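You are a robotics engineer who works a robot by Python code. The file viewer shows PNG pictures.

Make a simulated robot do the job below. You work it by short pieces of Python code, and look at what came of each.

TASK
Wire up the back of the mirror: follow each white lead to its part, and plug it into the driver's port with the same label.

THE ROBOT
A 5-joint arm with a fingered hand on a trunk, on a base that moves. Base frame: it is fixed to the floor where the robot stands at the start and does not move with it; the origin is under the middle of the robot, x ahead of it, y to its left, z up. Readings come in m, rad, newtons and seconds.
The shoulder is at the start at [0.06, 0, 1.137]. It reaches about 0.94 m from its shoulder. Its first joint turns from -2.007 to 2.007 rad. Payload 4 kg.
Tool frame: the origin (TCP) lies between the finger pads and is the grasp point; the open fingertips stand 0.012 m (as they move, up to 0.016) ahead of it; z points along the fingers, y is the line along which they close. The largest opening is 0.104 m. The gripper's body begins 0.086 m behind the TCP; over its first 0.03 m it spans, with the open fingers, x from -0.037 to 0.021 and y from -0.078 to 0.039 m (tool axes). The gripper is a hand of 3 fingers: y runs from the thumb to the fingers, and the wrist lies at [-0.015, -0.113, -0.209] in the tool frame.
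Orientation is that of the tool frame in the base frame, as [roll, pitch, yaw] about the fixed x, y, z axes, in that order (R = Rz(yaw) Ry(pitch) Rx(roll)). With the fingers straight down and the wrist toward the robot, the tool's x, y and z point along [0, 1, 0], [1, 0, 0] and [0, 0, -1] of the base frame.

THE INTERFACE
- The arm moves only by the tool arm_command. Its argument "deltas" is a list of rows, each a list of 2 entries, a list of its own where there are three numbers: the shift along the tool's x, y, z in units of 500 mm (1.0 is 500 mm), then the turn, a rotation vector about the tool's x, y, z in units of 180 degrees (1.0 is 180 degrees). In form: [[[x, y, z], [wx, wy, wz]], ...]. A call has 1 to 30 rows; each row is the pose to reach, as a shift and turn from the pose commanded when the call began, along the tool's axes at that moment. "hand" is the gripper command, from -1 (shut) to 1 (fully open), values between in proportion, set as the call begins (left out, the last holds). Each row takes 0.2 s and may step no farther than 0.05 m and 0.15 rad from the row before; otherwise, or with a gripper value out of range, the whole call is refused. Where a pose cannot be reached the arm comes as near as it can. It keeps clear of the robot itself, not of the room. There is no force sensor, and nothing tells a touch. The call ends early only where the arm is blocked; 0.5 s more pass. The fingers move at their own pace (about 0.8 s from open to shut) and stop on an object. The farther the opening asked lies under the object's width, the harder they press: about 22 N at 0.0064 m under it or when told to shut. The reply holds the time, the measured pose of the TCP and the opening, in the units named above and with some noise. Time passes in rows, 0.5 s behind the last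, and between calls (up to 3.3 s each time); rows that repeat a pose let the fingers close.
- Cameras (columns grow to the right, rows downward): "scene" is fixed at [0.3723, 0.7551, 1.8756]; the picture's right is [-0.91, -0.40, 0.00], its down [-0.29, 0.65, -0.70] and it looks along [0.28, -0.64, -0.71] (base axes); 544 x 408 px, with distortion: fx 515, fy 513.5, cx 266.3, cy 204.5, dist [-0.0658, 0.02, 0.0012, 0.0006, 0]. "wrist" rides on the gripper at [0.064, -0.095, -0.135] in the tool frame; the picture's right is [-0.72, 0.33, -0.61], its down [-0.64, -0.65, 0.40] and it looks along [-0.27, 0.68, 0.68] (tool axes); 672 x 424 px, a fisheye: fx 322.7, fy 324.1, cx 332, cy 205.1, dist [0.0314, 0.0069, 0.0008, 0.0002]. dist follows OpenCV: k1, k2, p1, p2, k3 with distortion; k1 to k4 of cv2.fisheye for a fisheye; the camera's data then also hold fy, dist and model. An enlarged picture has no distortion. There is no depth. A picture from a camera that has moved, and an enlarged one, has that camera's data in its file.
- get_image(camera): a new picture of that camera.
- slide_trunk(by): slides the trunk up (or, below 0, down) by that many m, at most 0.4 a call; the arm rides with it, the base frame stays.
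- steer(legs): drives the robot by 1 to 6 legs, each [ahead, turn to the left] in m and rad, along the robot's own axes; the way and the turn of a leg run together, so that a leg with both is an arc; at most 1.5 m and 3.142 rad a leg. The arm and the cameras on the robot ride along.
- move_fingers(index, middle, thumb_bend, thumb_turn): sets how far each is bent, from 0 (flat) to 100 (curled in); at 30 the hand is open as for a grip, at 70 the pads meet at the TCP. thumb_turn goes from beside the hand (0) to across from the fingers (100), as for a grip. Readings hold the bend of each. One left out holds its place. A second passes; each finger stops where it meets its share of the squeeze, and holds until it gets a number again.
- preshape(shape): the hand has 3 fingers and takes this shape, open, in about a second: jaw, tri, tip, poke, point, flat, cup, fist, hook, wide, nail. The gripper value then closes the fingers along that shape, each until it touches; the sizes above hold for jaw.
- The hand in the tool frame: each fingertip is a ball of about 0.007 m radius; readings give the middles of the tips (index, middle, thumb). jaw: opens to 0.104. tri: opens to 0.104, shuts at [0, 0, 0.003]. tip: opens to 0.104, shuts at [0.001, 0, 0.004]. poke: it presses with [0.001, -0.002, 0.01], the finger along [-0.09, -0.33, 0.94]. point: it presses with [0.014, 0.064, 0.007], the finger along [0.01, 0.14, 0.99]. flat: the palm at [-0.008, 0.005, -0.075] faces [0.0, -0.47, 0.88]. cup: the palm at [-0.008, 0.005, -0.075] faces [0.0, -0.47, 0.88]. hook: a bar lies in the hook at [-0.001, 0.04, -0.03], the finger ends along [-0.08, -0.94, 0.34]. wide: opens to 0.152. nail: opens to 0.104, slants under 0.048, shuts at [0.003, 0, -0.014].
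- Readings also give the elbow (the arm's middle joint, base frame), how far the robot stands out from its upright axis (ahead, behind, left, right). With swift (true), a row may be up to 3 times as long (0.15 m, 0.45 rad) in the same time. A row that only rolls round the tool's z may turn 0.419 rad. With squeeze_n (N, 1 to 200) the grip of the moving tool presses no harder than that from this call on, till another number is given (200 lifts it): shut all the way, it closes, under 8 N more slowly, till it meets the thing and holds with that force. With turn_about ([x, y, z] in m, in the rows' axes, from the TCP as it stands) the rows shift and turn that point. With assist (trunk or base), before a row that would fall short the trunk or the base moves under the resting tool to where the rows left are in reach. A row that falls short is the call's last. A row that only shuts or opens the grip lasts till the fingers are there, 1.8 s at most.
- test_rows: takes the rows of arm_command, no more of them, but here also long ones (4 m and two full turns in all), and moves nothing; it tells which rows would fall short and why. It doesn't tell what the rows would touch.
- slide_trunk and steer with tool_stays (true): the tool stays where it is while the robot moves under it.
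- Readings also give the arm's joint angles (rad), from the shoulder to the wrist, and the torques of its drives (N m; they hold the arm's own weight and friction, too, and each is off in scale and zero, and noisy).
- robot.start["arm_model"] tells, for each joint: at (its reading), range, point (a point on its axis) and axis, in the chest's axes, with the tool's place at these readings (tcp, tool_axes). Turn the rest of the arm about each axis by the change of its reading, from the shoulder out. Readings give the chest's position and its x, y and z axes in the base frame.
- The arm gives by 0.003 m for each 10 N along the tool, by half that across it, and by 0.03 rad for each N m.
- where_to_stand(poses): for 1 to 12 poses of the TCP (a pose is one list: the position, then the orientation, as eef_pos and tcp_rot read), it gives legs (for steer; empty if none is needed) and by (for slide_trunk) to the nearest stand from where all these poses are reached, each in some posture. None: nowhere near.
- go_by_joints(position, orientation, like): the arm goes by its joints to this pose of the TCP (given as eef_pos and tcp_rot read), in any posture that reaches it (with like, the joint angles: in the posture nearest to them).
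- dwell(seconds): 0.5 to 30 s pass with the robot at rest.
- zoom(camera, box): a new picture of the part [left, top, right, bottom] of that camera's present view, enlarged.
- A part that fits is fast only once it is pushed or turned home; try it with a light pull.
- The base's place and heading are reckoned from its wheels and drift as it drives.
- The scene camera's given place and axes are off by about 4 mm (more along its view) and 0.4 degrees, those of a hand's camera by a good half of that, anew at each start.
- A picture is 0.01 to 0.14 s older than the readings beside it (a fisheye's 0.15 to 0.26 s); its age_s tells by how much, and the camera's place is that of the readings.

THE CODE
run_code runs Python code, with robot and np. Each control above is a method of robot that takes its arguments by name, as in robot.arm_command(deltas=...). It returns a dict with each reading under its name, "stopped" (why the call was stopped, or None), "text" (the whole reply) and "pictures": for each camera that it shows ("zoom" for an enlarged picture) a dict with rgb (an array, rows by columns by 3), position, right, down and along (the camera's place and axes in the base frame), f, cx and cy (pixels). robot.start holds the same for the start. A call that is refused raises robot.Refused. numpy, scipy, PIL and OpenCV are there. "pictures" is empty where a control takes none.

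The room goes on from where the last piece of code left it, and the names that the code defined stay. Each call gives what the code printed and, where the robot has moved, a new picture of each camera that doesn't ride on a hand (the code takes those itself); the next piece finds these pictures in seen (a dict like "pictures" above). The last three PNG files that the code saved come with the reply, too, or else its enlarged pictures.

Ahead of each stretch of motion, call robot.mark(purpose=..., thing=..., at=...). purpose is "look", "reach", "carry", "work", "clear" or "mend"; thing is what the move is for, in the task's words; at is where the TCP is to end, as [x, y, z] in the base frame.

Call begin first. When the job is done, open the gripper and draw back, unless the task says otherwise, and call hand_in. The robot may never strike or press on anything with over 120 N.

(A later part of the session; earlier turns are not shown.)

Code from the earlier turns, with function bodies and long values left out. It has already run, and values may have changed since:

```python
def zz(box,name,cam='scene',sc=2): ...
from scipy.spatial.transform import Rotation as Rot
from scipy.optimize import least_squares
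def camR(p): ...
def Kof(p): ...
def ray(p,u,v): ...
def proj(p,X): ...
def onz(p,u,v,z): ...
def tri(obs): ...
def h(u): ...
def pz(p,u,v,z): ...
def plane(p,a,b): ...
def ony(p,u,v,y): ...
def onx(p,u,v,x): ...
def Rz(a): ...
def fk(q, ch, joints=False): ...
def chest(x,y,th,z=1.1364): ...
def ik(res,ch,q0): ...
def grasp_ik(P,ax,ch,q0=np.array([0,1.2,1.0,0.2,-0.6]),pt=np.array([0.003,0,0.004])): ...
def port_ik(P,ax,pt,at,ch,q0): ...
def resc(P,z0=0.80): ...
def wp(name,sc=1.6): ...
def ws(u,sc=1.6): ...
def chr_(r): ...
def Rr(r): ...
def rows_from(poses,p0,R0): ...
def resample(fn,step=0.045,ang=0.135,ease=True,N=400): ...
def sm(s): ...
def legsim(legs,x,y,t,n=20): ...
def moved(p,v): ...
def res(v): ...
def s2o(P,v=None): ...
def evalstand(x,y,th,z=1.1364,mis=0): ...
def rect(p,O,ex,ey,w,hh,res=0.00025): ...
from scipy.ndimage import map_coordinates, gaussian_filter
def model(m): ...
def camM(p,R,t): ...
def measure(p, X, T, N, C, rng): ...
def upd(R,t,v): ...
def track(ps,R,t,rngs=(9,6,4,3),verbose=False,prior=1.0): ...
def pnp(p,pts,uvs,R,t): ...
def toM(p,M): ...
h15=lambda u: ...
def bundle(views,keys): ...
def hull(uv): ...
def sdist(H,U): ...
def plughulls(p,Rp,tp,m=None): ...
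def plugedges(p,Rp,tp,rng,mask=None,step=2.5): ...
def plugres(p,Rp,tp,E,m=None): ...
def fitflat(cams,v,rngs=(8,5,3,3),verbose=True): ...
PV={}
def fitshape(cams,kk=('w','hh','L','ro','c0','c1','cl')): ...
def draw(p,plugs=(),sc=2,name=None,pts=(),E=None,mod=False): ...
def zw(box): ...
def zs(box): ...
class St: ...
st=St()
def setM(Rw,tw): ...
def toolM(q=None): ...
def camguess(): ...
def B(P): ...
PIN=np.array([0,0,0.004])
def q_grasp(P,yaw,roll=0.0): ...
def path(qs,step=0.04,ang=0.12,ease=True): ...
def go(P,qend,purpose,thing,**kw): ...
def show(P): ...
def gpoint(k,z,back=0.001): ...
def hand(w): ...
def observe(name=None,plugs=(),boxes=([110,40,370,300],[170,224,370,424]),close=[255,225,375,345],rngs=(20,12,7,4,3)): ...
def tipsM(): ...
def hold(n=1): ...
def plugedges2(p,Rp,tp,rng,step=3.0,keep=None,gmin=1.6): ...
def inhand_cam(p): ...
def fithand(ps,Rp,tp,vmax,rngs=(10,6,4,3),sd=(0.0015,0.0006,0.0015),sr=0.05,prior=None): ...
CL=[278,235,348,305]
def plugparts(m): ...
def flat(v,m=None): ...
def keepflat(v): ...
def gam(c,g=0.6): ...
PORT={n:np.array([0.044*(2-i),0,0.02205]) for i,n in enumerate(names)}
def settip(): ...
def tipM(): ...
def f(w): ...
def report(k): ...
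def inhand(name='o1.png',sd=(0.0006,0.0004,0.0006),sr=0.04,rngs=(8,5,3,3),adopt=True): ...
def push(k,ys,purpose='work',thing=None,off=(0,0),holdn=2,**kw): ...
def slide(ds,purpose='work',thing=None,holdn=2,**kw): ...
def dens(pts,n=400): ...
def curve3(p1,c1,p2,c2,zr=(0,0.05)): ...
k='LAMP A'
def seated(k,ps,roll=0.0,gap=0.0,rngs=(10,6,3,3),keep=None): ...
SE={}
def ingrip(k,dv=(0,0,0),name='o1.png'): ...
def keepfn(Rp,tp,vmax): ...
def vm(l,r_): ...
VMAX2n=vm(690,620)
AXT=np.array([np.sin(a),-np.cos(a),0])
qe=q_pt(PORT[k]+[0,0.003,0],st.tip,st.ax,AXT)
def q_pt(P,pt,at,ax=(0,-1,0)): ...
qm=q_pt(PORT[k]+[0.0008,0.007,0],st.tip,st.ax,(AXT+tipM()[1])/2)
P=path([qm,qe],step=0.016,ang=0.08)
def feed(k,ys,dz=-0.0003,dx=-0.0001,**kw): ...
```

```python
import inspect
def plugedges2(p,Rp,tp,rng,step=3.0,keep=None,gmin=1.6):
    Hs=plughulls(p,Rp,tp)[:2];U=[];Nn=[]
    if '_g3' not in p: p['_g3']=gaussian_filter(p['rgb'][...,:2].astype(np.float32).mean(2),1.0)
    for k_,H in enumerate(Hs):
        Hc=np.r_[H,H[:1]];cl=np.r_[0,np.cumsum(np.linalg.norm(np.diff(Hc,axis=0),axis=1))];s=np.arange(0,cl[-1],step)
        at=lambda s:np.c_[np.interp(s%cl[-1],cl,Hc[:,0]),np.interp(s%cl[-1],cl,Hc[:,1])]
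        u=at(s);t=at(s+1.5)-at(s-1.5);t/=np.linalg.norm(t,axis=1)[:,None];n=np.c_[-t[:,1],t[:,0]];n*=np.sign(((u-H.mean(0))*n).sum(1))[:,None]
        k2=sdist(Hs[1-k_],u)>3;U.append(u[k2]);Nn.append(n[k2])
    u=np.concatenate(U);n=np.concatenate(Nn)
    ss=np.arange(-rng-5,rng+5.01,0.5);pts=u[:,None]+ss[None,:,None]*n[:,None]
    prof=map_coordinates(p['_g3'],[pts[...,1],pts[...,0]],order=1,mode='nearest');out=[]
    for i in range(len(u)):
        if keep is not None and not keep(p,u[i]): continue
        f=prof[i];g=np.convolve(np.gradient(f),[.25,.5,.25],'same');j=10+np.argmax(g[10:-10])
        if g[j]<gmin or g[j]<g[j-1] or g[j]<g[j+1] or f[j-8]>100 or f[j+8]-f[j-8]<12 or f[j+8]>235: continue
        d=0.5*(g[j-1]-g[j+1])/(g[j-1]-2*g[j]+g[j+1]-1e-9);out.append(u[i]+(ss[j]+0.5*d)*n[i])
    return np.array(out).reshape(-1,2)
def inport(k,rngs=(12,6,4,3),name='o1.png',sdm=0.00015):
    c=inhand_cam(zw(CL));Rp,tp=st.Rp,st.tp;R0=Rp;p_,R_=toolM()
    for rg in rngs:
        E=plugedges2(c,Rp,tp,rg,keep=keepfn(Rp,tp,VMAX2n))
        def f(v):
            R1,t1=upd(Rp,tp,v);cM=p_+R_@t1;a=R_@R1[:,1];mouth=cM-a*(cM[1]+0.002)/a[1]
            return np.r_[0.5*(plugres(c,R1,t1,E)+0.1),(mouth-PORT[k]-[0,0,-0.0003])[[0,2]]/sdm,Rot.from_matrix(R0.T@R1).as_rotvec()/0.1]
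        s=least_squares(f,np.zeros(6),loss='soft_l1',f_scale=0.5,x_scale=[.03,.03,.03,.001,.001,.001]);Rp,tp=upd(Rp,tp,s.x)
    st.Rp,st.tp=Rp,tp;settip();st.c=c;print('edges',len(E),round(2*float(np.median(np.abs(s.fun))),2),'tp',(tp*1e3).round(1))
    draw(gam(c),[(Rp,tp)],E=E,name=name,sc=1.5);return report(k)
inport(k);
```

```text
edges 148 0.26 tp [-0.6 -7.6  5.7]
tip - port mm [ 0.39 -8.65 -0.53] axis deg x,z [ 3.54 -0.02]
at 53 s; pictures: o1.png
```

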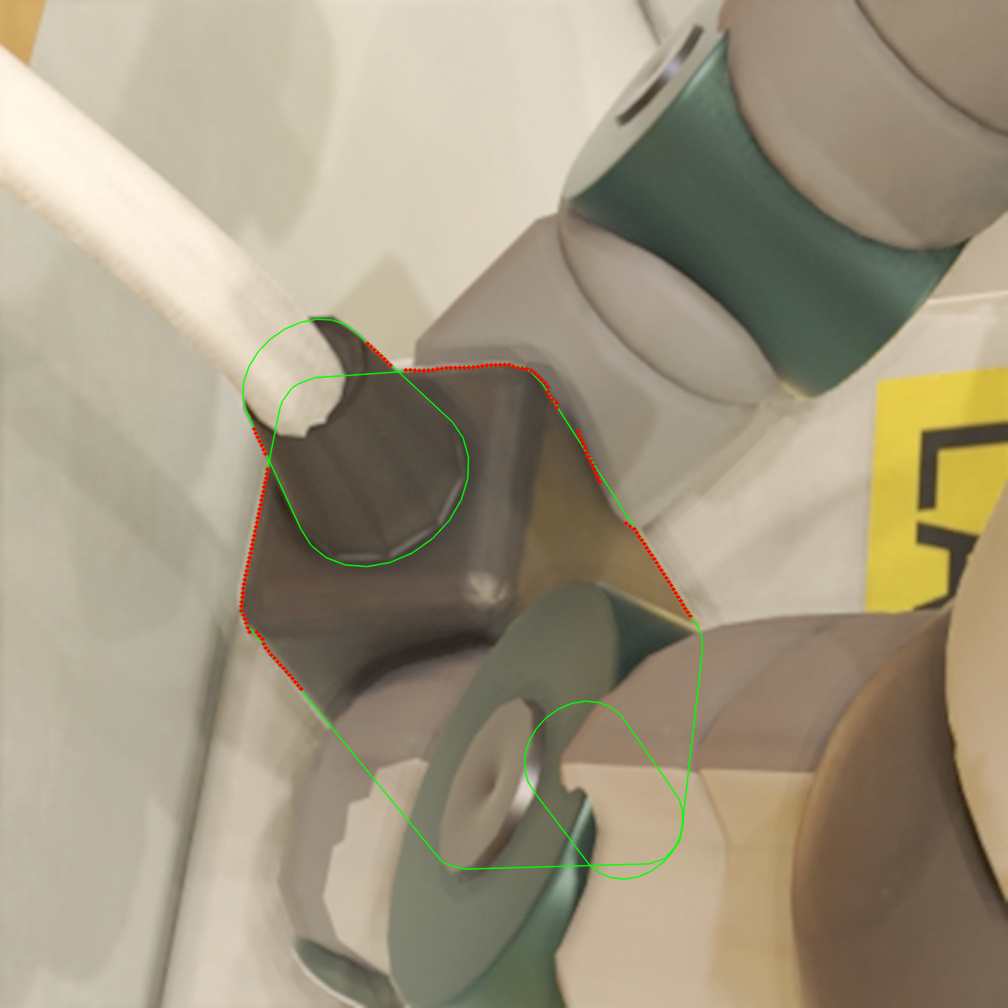

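```python
r=slide([[0.0004,-0.003,0]])
pc=observe(rngs=(12,7,4,3));inport(k);
```

```text
rows 3 stopped None [] dpos mm [-0.2  4.9  0.7] dq [-0.003 -0.006  0.016 -0.008  0.004] w 0.0022 [68.0, 100.0, 66.0, 100.0] [[0.0008, 0.0058, 0.0038], [-0.0078, -0.0015, -0.0575], [-0.0036, -0.015, 0.0036]] tq [  8.12 -25.98  -8.68  -1.87  -0.34] chest z 1.0611
n [[109, 35, 1, 3], [62, 21, 17, 27], [3, 9, 0, 9]] med 0.18 sd mm [0.1162 0.046  0.0684]
cam shift from guess mm [0.2 1.3 0.8] deg [0.1  0.21 0.06]
pinch pt in M [94.8 12.8 24.5] shift [0.1 1.4 0.2]
mirror by readings [ 0.9166 -0.1335  0.8125] [0.1  0.2  1.15]
edges 152 0.25 tp [ 0.  -7.8  5.3]
tip - port mm [ 0.29 -9.53 -0.51] axis deg x,z [ 2.32 -0.38]
at 53 s; pictures: scene, o1.png
```

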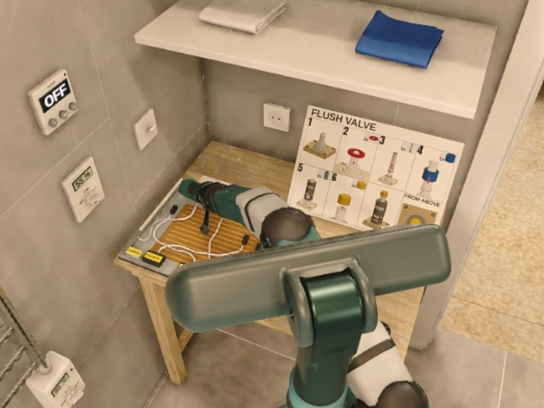

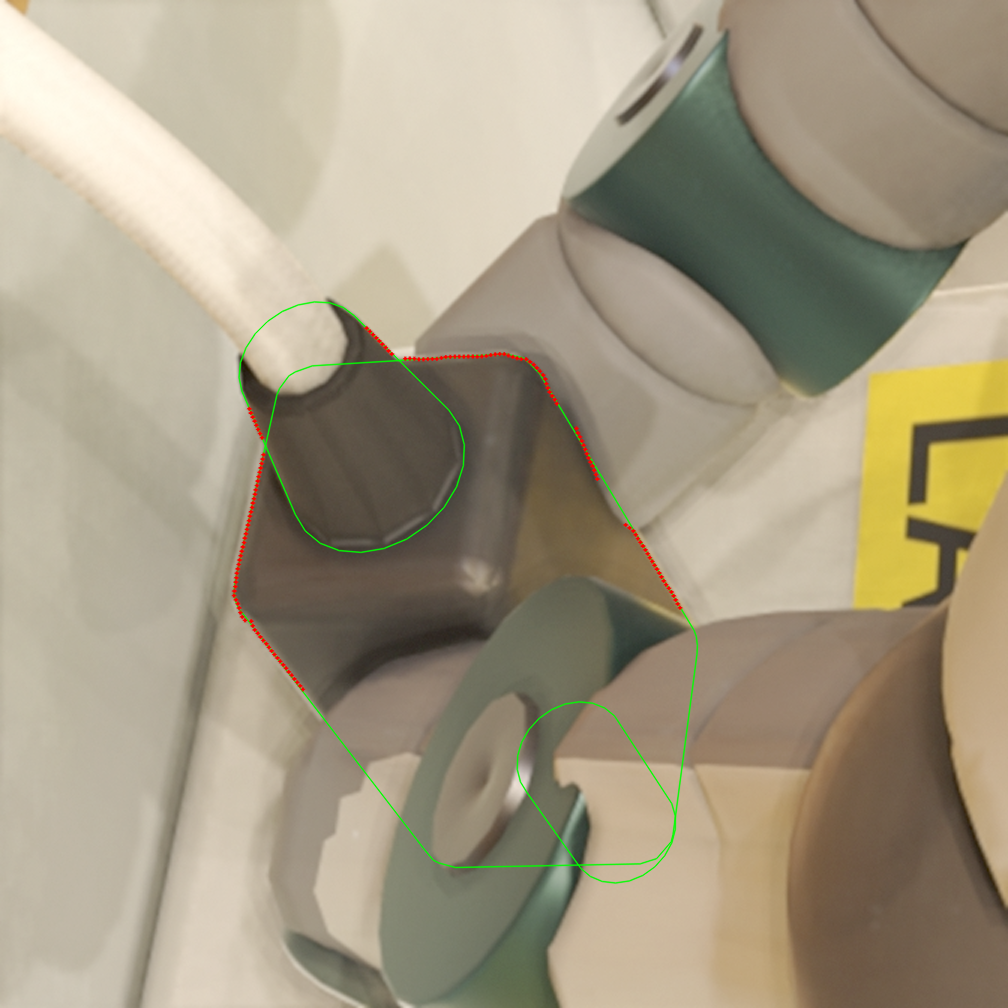

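```python
r=slide([[-0.0004,0.0037,0],[-0.0008,0.007,0]],thing='LAMP A plug (light pull)')
pc=observe(rngs=(20,12,7,4,3));inport(k,rngs=(25,14,8,4,3));
W=wp('w.png');G=zs([135,185,275,290]);draw(G,[flat(PV[k_]) for k_ in ('HEATER','CLOCK','LAMP B')],name='g1.png');
```

```text
rows 4 stopped None [] dpos mm [-1.6  0.6  0.5] dq [ 0.    -0.001  0.001  0.002  0.004] w 0.0024 [68.0, 100.0, 66.0, 100.0] [[0.0012, 0.0065, 0.0057], [-0.0083, -0.0017, -0.0589], [-0.0037, -0.0139, 0.0039]] tq [ -1.83 -26.05  -7.55  -0.94   0.1 ] chest z 1.0614
n [[112, 34, 1, 6], [64, 21, 17, 29], [3, 8, 0, 10]] med 0.19 sd mm [0.1154 0.0473 0.0713]
cam shift from guess mm [ 0.1 -5.6  0.6] deg [ 0.08 -0.05 -0.26]
pinch pt in M [93.4 13.8 25.1] shift [-0.5 -6.   0.4]
mirror by readings [ 0.9196 -0.1319  0.813 ] [0.11 0.21 1.24]
edges 147 0.26 tp [-0.3 -7.3  6.1]
tip - port mm [ 0.37 -9.12 -0.39] axis deg x,z [ 4.61 -0.11]
at 55 s; pictures: scene, o1.png, w.png, g1.png
```

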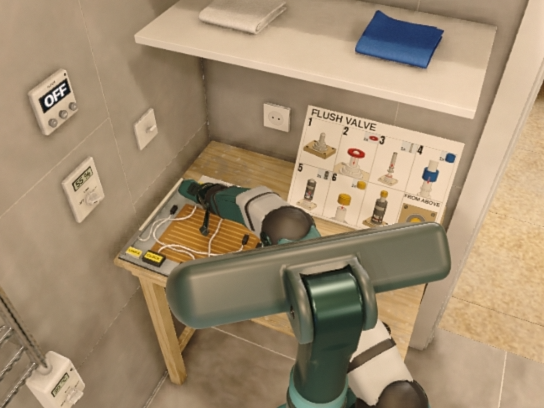

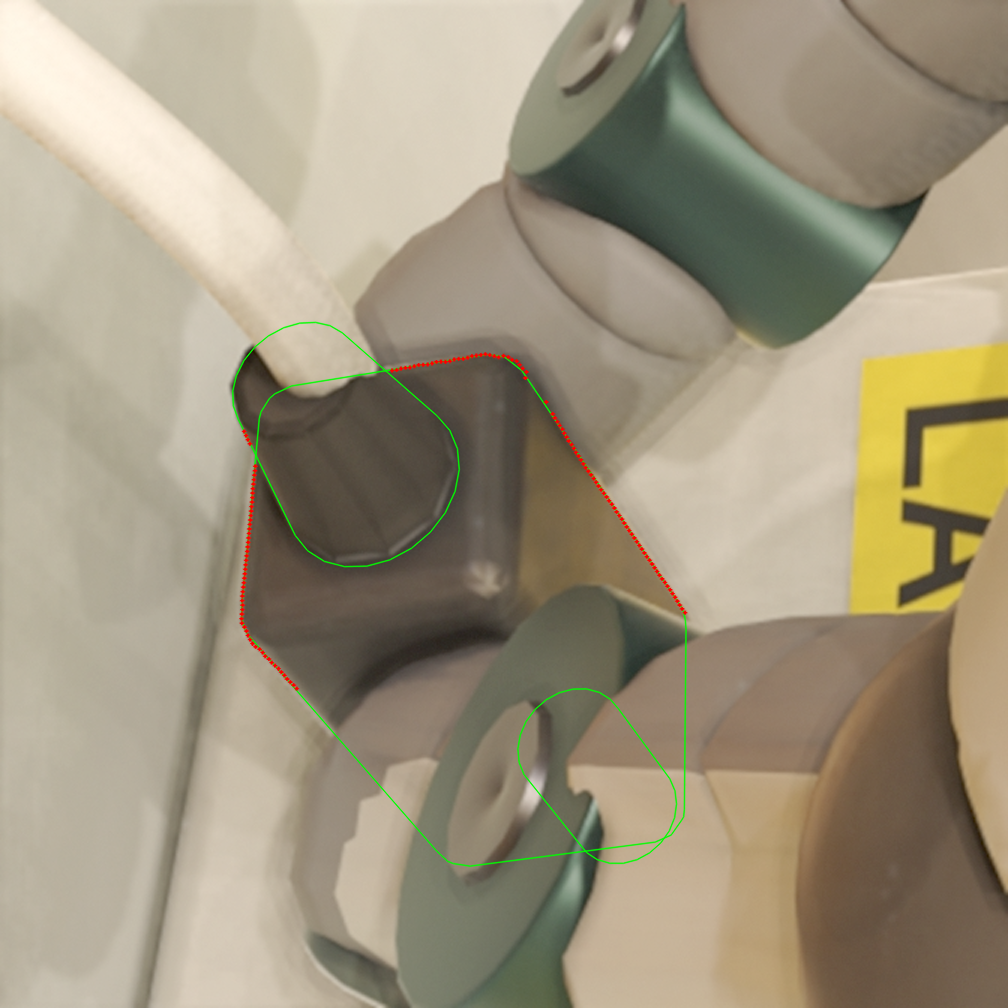

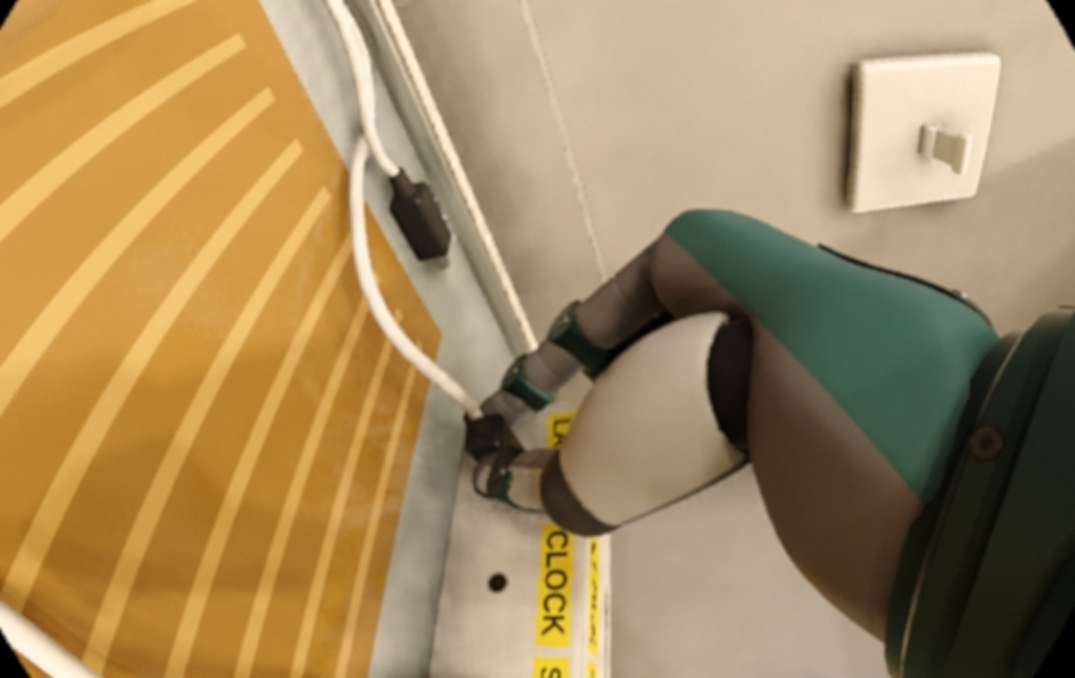

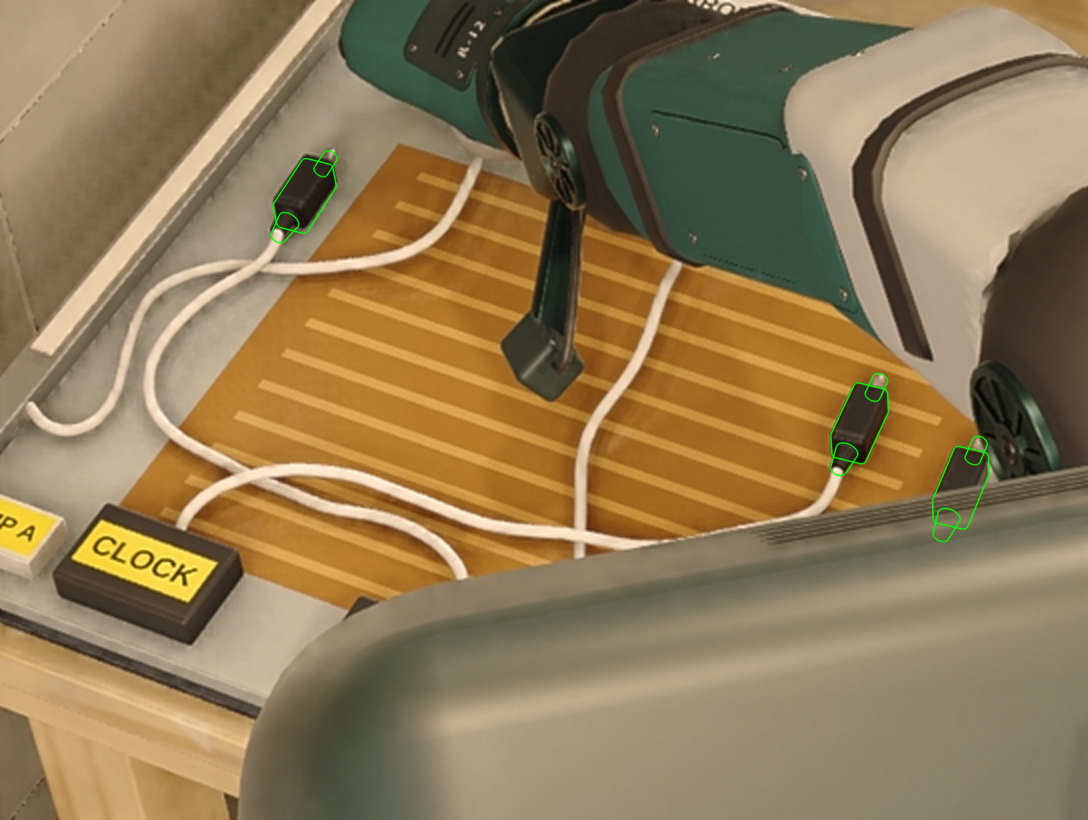

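```python
r=go(hold(1),st.qc,'clear','LAMP A plug (let go)',hand=hand(0.027))
k='HEATER';yaw=PV[k][2]-np.radians(2.5)
p_,R_=toolM();P0=p_+R_@PIN;print(P0)
t_,a_=tipM()
qs=[q_pt(t_+[-0.003,0.013,0.02],st.tip,st.ax,a_),q_grasp([0.120,0.056,0.048],yaw),q_grasp(gpoint(k,0.028,0.002)+[0.001,0,0],yaw)]
P=path(qs,step=0.02,ang=0.1);show(P);print(qs[-1])
r=go(P+P[-1:]*2,qs[-1],'reach','HEATER plug')
```

```text
rows 1 stopped None [] dpos mm [-1.8  2.3  0.5] dq [ 0.    -0.003  0.004 -0.001  0.004] w 0.0282 [59.0, 94.0, 59.0, 100.0] [[0.0002, 0.0209, 0.0041], [-0.0088, -0.0045, -0.0477], [-0.0004, -0.0216, 0.0028]] tq [ -0.4  -24.75  -6.85  -0.83   0.07] chest z 1.0614
[0.0934 0.0138 0.0251]
[[ 88.4  21.4  36.7]
 [ 92.   31.4  48.3]
 [ 99.9  38.3  47.6]
 [106.7  45.5  48.2]
 [114.8  54.4  50.4]
 [130.1  63.8  50.2]
 [141.4  72.7  39.2]
 [145.   76.1  31.5]]
[-0.4785  1.2601  0.6918  0.3918 -0.759 ]
rows 10 stopped None [] dpos mm [0.3 1.6 0.6] dq [ 0.    -0.005  0.011 -0.012 -0.002] w 0.0281 [59.0, 93.0, 59.0, 100.0] [[0.0002, 0.0209, 0.0041], [-0.0087, -0.0043, -0.0476], [-0.0004, -0.0216, 0.0028]] tq [ -0.52 -26.29  -7.02  -0.78   0.08] chest z 1.0614
at 58 s; pictures: scene
```

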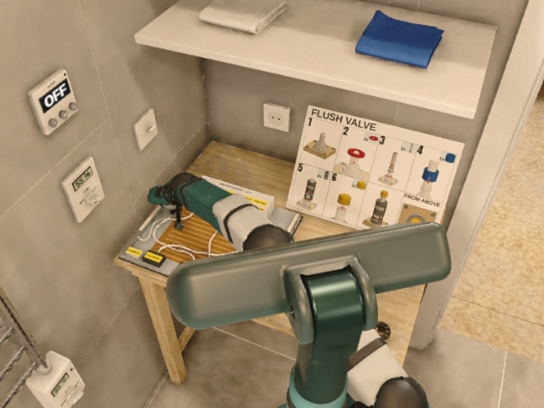

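```python
pc=observe(rngs=(20,12,7,4,3));W=wp('w.png');T=tipsM();print(np.array(T)*1e3)
v=fitflat(st.ps+[pc],PV[k]);print(PV[k])
draw(pc,[flat(v)],pts=[(T[0],.007),(T[2],.007)],name='o1.png',sc=1.5)
SE['LAMP A']=seated('LAMP A',[st.ps[1]],roll=0.0)
draw(st.ps[1],[SE['LAMP A']],sc=1.5,name='o2.png',mod=True);
```

```text
n [[57, 31, 0, 0], [84, 26, 0, 17], [8, 11, 0, 0]] med 0.15 sd mm [0.1523 0.0556 0.0889]
cam shift from guess mm [ 0.2  2.4 -3.3] deg [-0.39  0.1   0.27]
pinch pt in M [145.6  76.4  25.3] shift [ 0.6  2.3 -2.7]
mirror by readings [ 0.9182 -0.1341  0.8124] [0.15 0.06 1.19]
[[166.4918  77.5702  25.1131]
 [140.5391  94.2273  74.4704]
 [124.04    75.6045  26.6237]]
[145.07  70.41] 3.77 [59, 71, 142] 0.36
[0.1442 0.0722 0.0881]
LAMP A front face - port mm [-0.47  0.12 -0.03] deg [0.6 0.1 2.5] [120] 0.3
at 58 s; pictures: w.png, o1.png, o2.png
```

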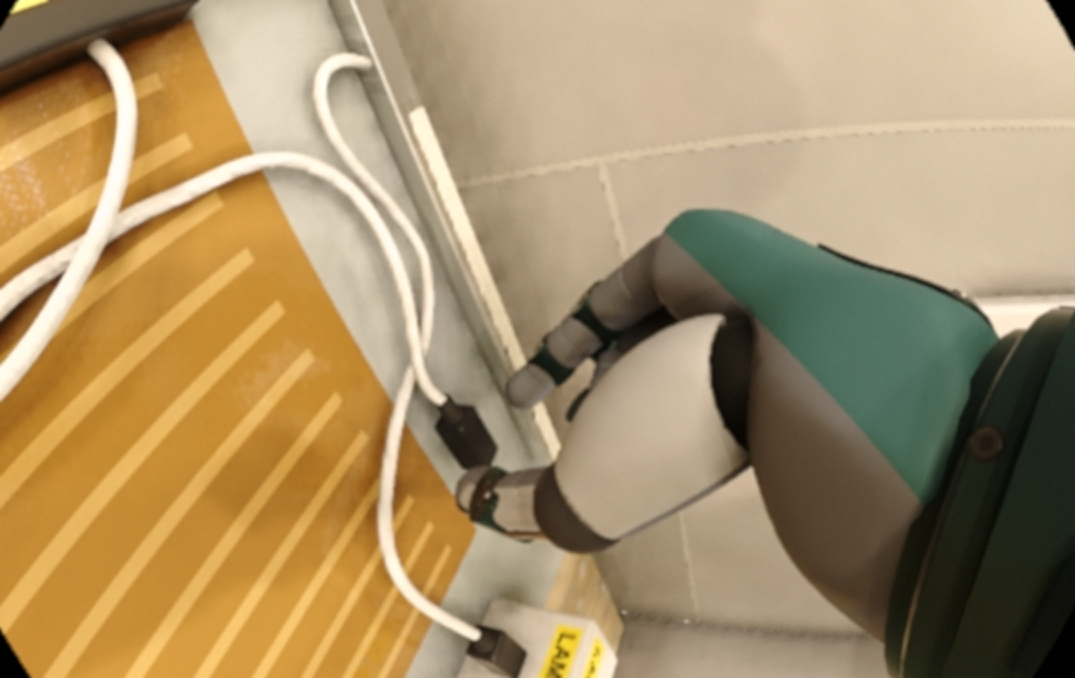

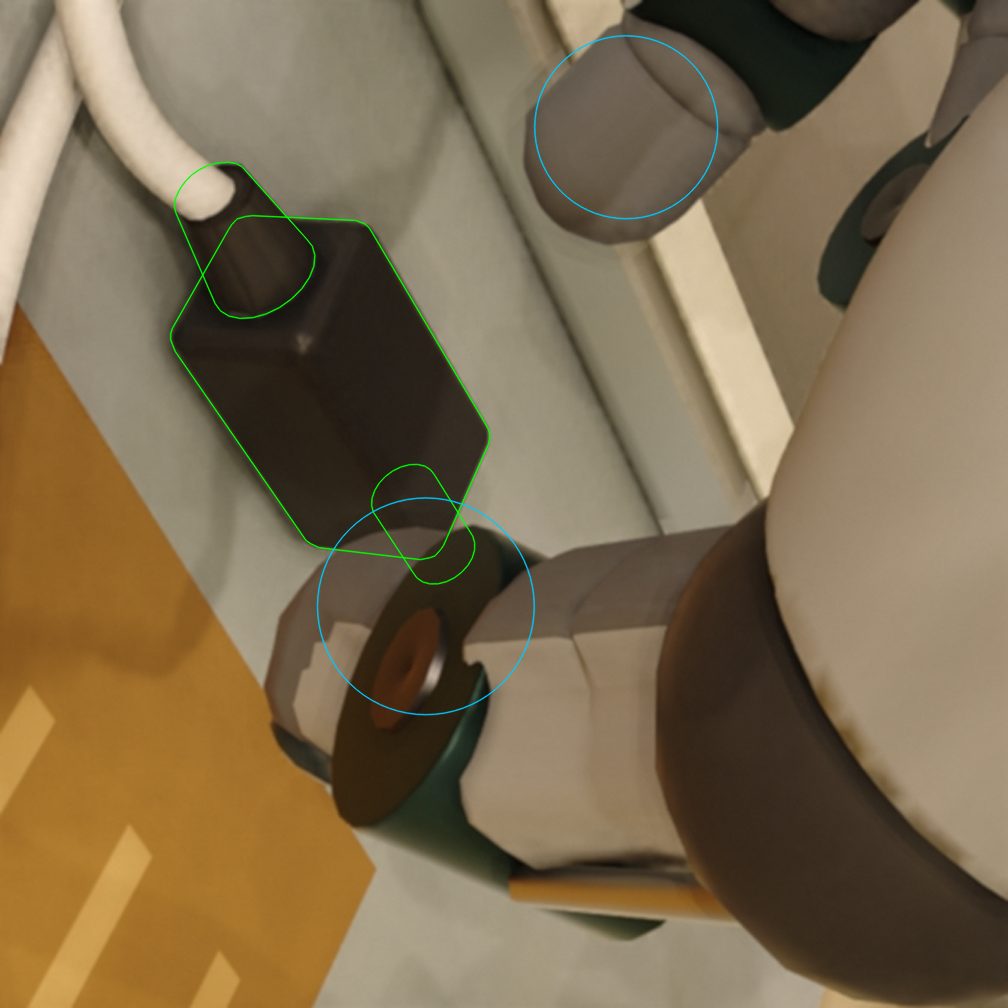

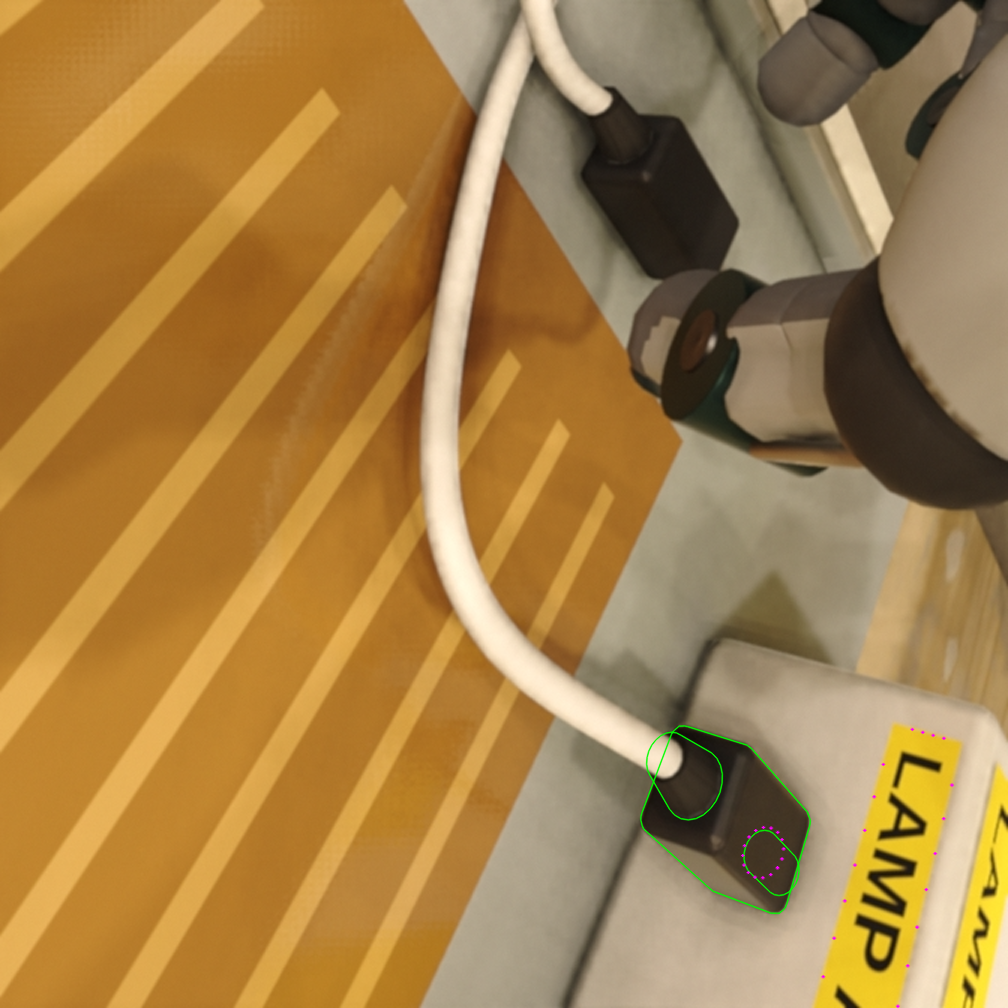

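```python
PV[k]=v
q2=q_grasp(gpoint(k,0.0092,0.002)+[0.001,0,0],yaw)
P=path([q2],step=0.011);show(P)
r=go(P+P[-1:]*2,q2,'reach','HEATER plug')
pc=observe(rngs=(12,7,4,3));T=tipsM();print(np.array(T)*1e3)
v=fitflat([pc],PV[k])
draw(pc,[flat(PV[k])],pts=[(T[0],.007),(T[2],.007)],name='o1.png',sc=1.5);
```

```text
[[145.7  77.2  24.2]
 [145.8  75.3  16.5]
 [145.9  74.4  12.7]]
rows 5 stopped None [] dpos mm [ 1.7 -1.  -0.5] dq [-0.001  0.004 -0.003  0.001  0.002] w 0.0281 [59.0, 93.0, 59.0, 100.0] [[0.0002, 0.0209, 0.0041], [-0.0087, -0.0043, -0.0476], [-0.0004, -0.0216, 0.0028]] tq [ -0.42 -26.13  -7.41  -0.75   0.04] chest z 1.0614
n [[58, 25, 0, 0], [86, 18, 0, 6], [11, 10, 0, 0]] med 0.22 sd mm [0.1596 0.0514 0.0684]
cam shift from guess mm [ 0.7 -0.2  1.3] deg [ 0.1  -0.08 -0.08]
pinch pt in M [146.6  72.3  10.4] shift [ 0.6 -0.2  1.3]
mirror by readings [ 0.917  -0.1349  0.8115] [0.17 0.18 1.05]
[[167.4321  73.2821  10.2929]
 [141.4122  90.0286  59.5845]
 [124.9641  71.5748  11.6548]]
[145.17  70.53] 3.6 [115] 0.15
at 60 s; pictures: scene, o1.png
```

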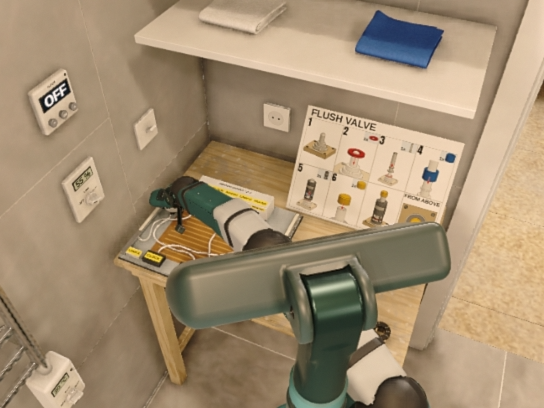

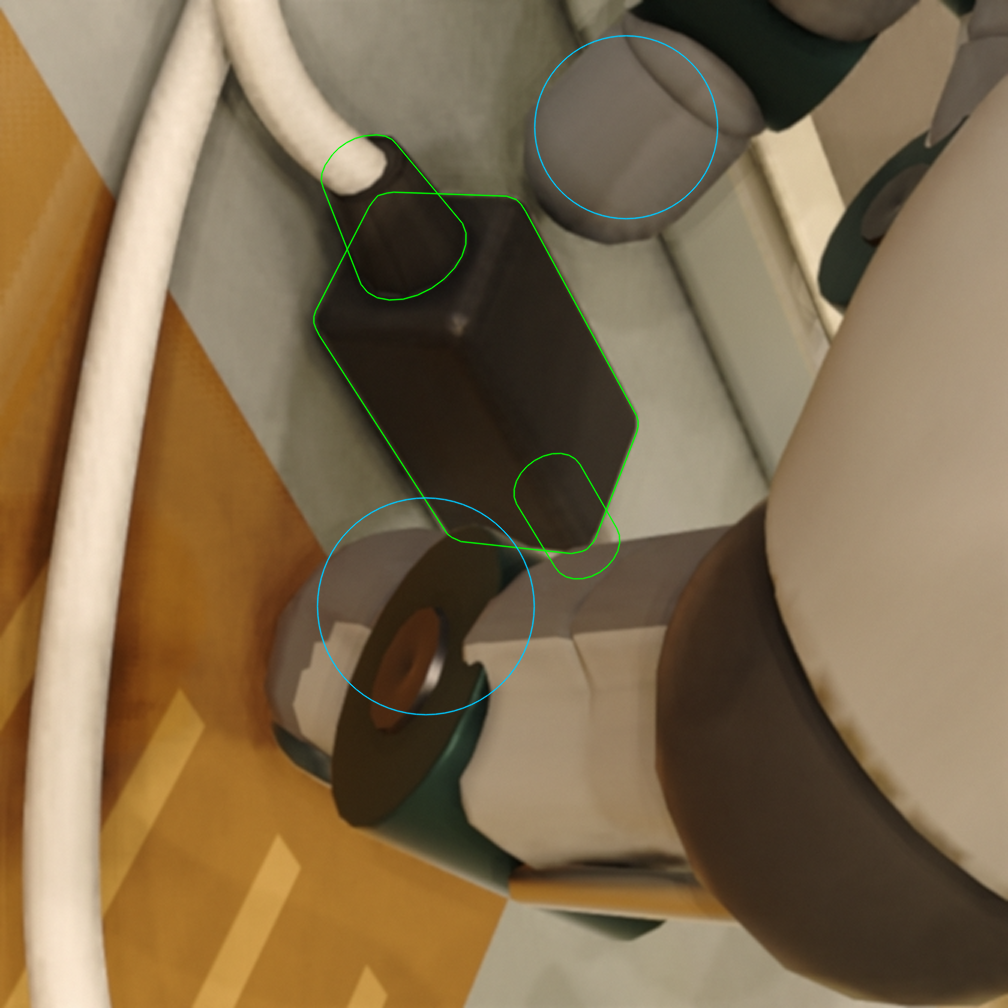

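```python
q2=q_grasp(gpoint(k,0.0088,0.002)+[0.0013,0,0],yaw)
r=go(path([q2]),q2,'reach','HEATER plug')
r=go(hold(1),st.qc,'reach','HEATER plug',hand=-1.0)
pc=observe(rngs=(12,7,4,3));ingrip(k)
```

```text
rows 1 stopped None [] dpos mm [-1.5 -1.4  0. ] dq [ 0.001  0.     0.001 -0.002  0.003] w 0.0281 [59.0, 93.0, 59.0, 100.0] [[0.0002, 0.0209, 0.0041], [-0.0087, -0.0043, -0.0476], [-0.0004, -0.0216, 0.0028]] tq [ -0.4  -25.83  -7.44  -0.76   0.03] chest z 1.0614
rows 1 stopped None [] dpos mm [-1.5 -1.3 -0.2] dq [ 0.001  0.     0.001 -0.002  0.003] w 0.0096 [68.0, 94.0, 66.0, 100.0] [[0.001, 0.0101, 0.0042], [-0.0091, -0.0034, -0.0493], [-0.0002, -0.0126, 0.0029]] tq [ -0.5  -25.8   -7.9   -0.71   0.07] chest z 1.0614
n [[60, 22, 0, 0], [86, 18, 0, 6], [11, 9, 0, 0]] med 0.23 sd mm [0.1375 0.0475 0.0651]
cam shift from guess mm [ 0.2 -0.1 -0. ] deg [ 0.05 -0.06 -0.09]
pinch pt in M [146.4  72.2   8.8] shift [ 0.1 -0.2 -0. ]
mirror by readings [ 0.9164 -0.1346  0.813 ] [0.19 0.18 1.13]
flat plug in tool [-0.4074 -1.3885  6.8696]
at 61 s; pictures: scene, o1.png
```

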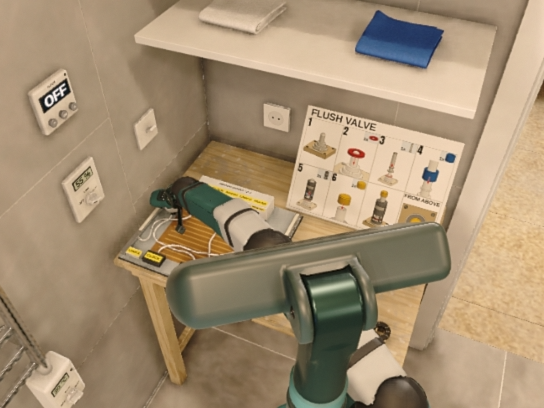

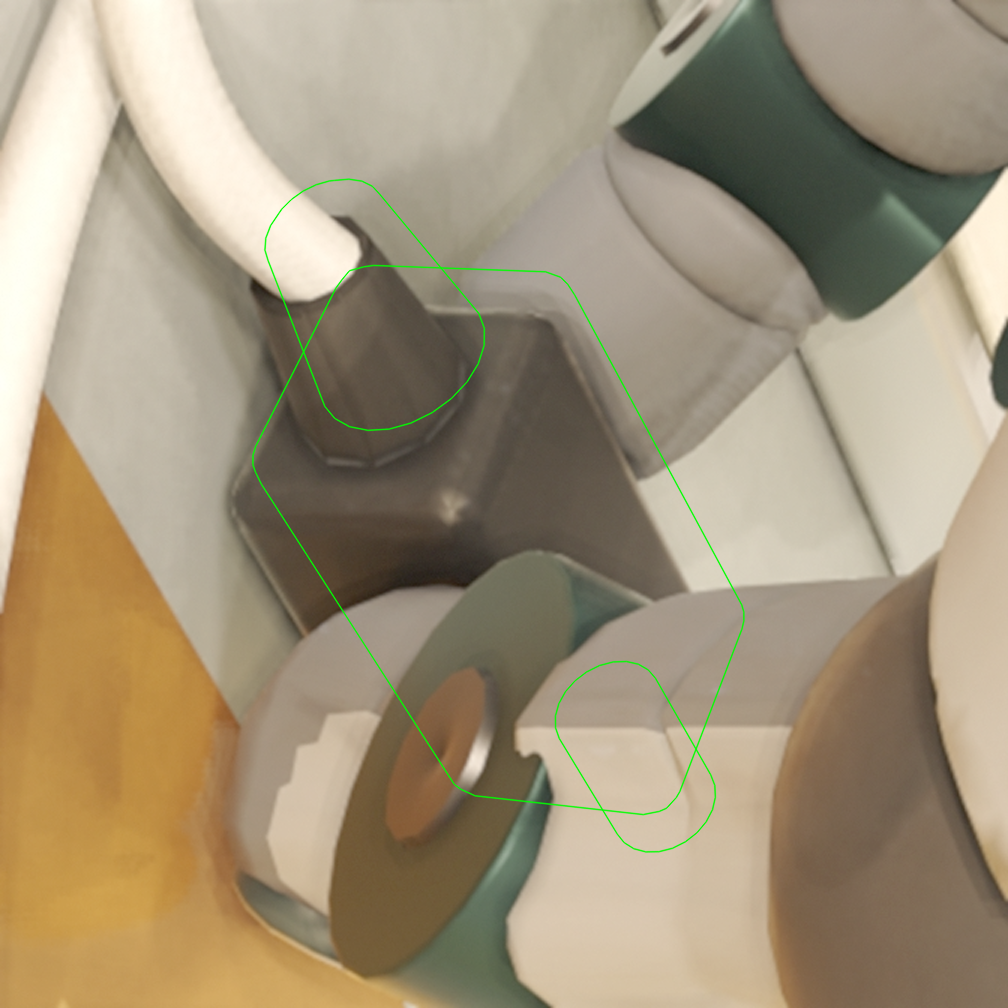

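```python
st.tp=st.tp+st.Rp[:,0]*(-0.0025);settip()
t0,a0=tipM();print(t0,a0)
goal=PORT[k]+[0,0.008,0]
qs=[q_pt(t0+[-0.005,0.001,0.02],st.tip,st.ax,a0),q_pt([0.10,0.050,0.042],st.tip,st.ax,a0),q_pt([-0.025,0.040,0.043],st.tip,st.ax),q_pt([-0.075,0.022,0.031],st.tip,st.ax),q_pt(goal,st.tip,st.ax)]
P=path(qs,step=0.024);show(P);print(toolM(qs[-1]))
r=go(P+P[-1:]*2,qs[-1],'carry','HEATER plug to the HEATER port')
W=wp('w.png')
```

```text
[0.1429 0.0477 0.0065] [ 0.0657 -0.9978  0.    ]
[[144.2  74.5  26.2]
 [128.1  76.2  42.2]
 [104.9  76.5  47.3]
 [ 81.5  75.6  50.6]
 [ 57.9  74.1  52.7]
 [ 34.2  72.5  53.5]
 [ 10.6  70.7  52.9]
 [-12.7  67.7  49.9]
 [-35.   62.2  43.7]
 [-56.8  55.1  37.9]
 [-75.7  42.2  32.8]
 [-81.8  34.2  26.6]]
(array([-0.0818,  0.0342,  0.0266]), array([[-0.0834,  0.9779, -0.1916],
       [ 0.8688, -0.0228, -0.4946],
       [-0.4881, -0.2077, -0.8477]]))
rows 14 stopped None [] dpos mm [-1.3 -0.6 -0.1] dq [ 0.001  0.002 -0.001 -0.     0.004] w 0.0078 [67.0, 100.0, 66.0, 100.0] [[0.0021, 0.0103, 0.0038], [-0.0094, -0.0019, -0.0582], [0.0013, -0.0121, 0.0017]] tq [ -0.15 -21.95  -6.05  -0.65   0.  ] chest z 1.0614
at 64 s; pictures: scene, w.png
```

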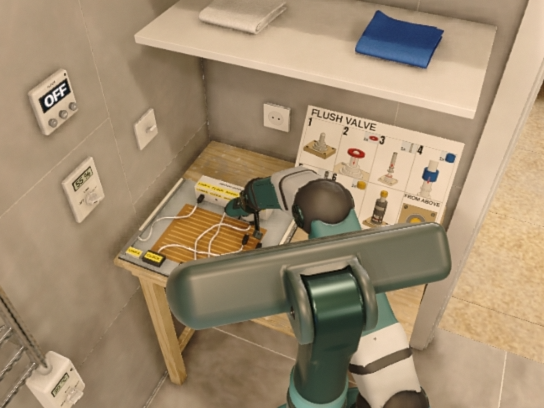

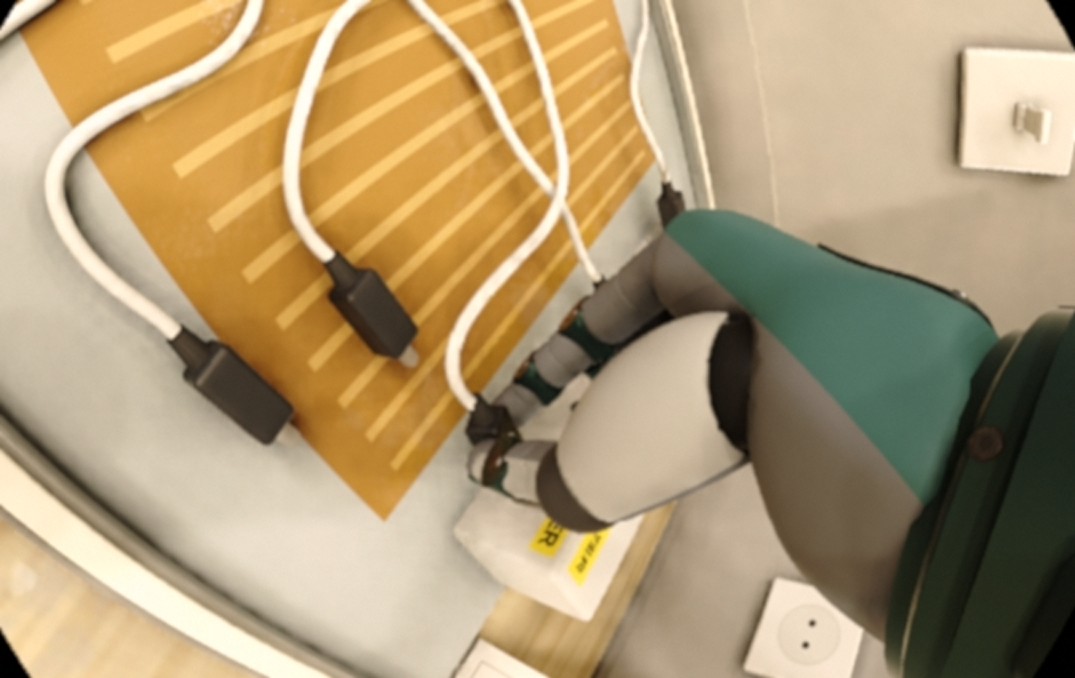

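```python
VMAX2n=vm(620,580)
pc=observe(rngs=(20,12,7,4,3));inhand(rngs=(40,25,15,8,5,3),sd=(0.0015,0.002,0.0015),sr=0.1);report(k);print(st.tp*1e3)
G=zs([135,185,275,290]);draw(G,[flat(PV[k_]) for k_ in ('CLOCK','LAMP B')],name='g1.png');
```

```text
n [[234, 36, 6, 0], [29, 22, 6, 8], [12, 12, 6, 6]] med 0.11 sd mm [0.0877 0.0915 0.0886]
cam shift from guess mm [ 0.6 -1.3 -0.1] deg [ 0.15 -0.09 -0.02]
pinch pt in M [-81.9  31.1  22.9] shift [ 0.7 -1.1 -0.3]
mirror by readings [ 0.9162 -0.1332  0.8126] [0.07 0.32 1.  ]
edges [161] med px 0.43 moved mm [ 0.56  0.32 -0.69] deg (pitch,roll,yaw) [ 1.69  4.63 -0.26]
tip moved in hand [ 0.9   0.19 -0.13]
tip - port mm [ 0.86  7.75 -0.78] axis deg x,z [-0.69 -1.72]
[ 0.0827 -4.676   6.2135]
at 64 s; pictures: o1.png, g1.png
```

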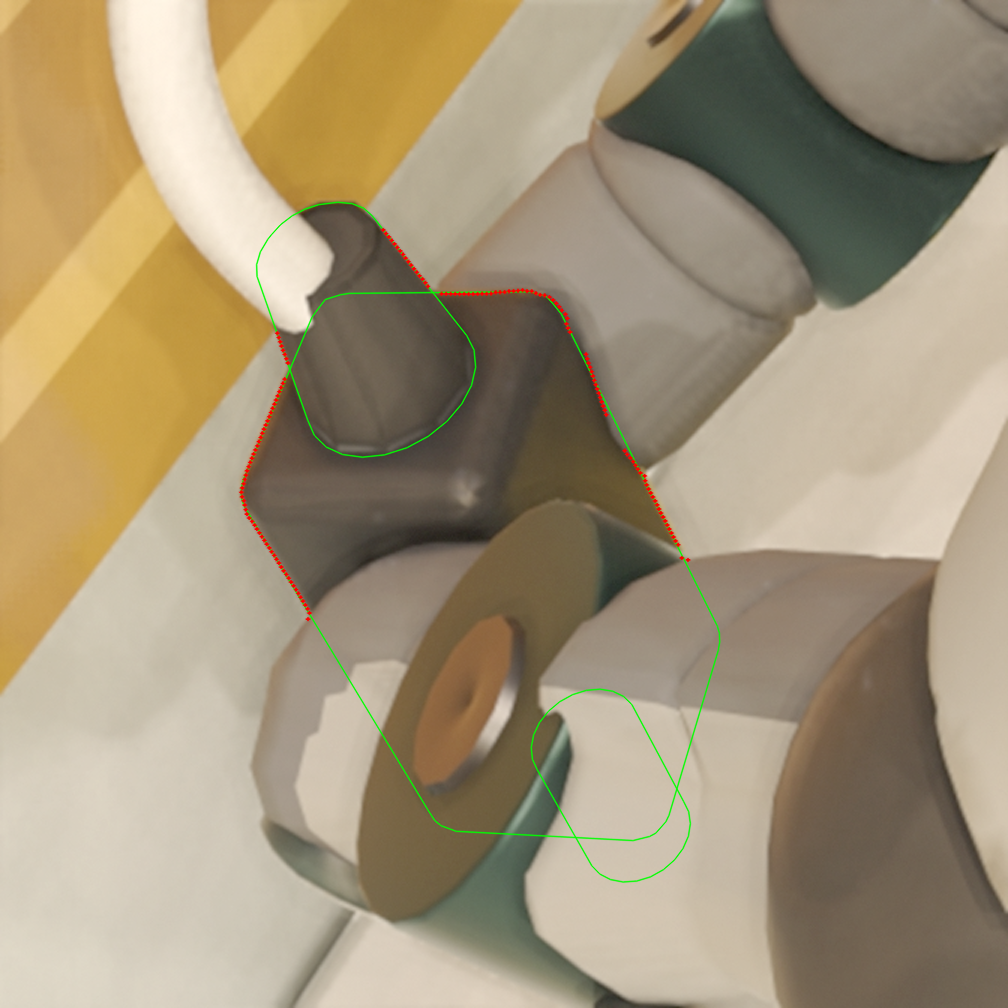

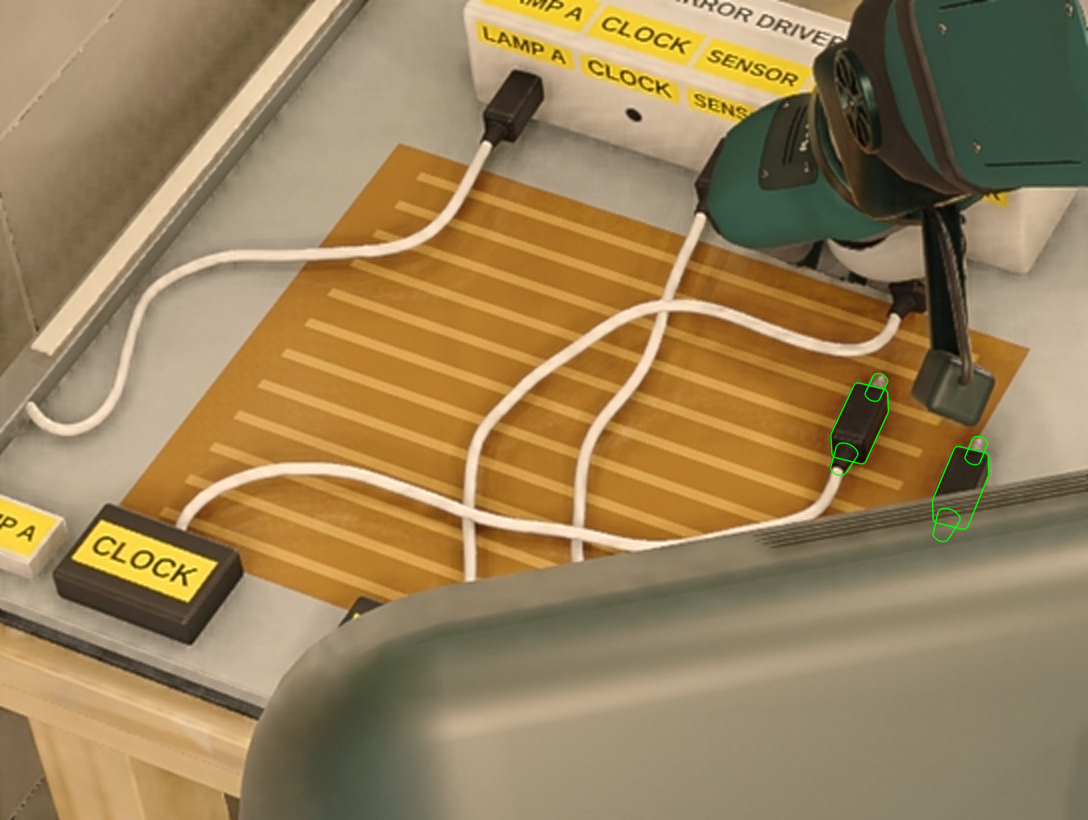

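```python
qe=q_pt(PORT[k]+[-0.0001,0.0028,-0.0002],st.tip,st.ax,[0.008,-1,0])
P=path([qe],step=0.016,ang=0.08);show(P)
r=go(P+P[-1:]*2,qe,'carry','HEATER plug to the HEATER port')
pc=observe(rngs=(12,7,4,3));inhand();report(k);
```

```text
[[-82.6  28.4  26.1]]
rows 3 stopped None [] dpos mm [ 0.1  0.8 -1.1] dq [ 0.001 -0.001  0.003 -0.004  0.001] w 0.0078 [67.0, 100.0, 66.0, 100.0] [[0.0021, 0.0103, 0.0038], [-0.0094, -0.0019, -0.0582], [0.0013, -0.0121, 0.0017]] tq [ -0.43 -21.11  -6.29  -0.68   0.06] chest z 1.0614
n [[222, 42, 11, 0], [21, 21, 11, 6], [8, 10, 13, 6]] med 0.11 sd mm [0.0885 0.0993 0.0936]
cam shift from guess mm [-1.7  0.4  0.4] deg [-0.23  0.    0.1 ]
pinch pt in M [-84.7  26.5  23.7] shift [-1.4  0.2  0.9]
mirror by readings [ 0.9159 -0.1336  0.8101] [0.22 0.42 1.01]
edges [169] med px 0.37 moved mm [ 0.51 -0.15 -0.01] deg (pitch,roll,yaw) [ 0.67 -1.11 -1.  ]
tip moved in hand [ 0.63 -0.56  0.19]
tip - port mm [-2.14  3.36  0.39] axis deg x,z [-0.58 -0.14]
at 65 s; pictures: scene, o1.png
```

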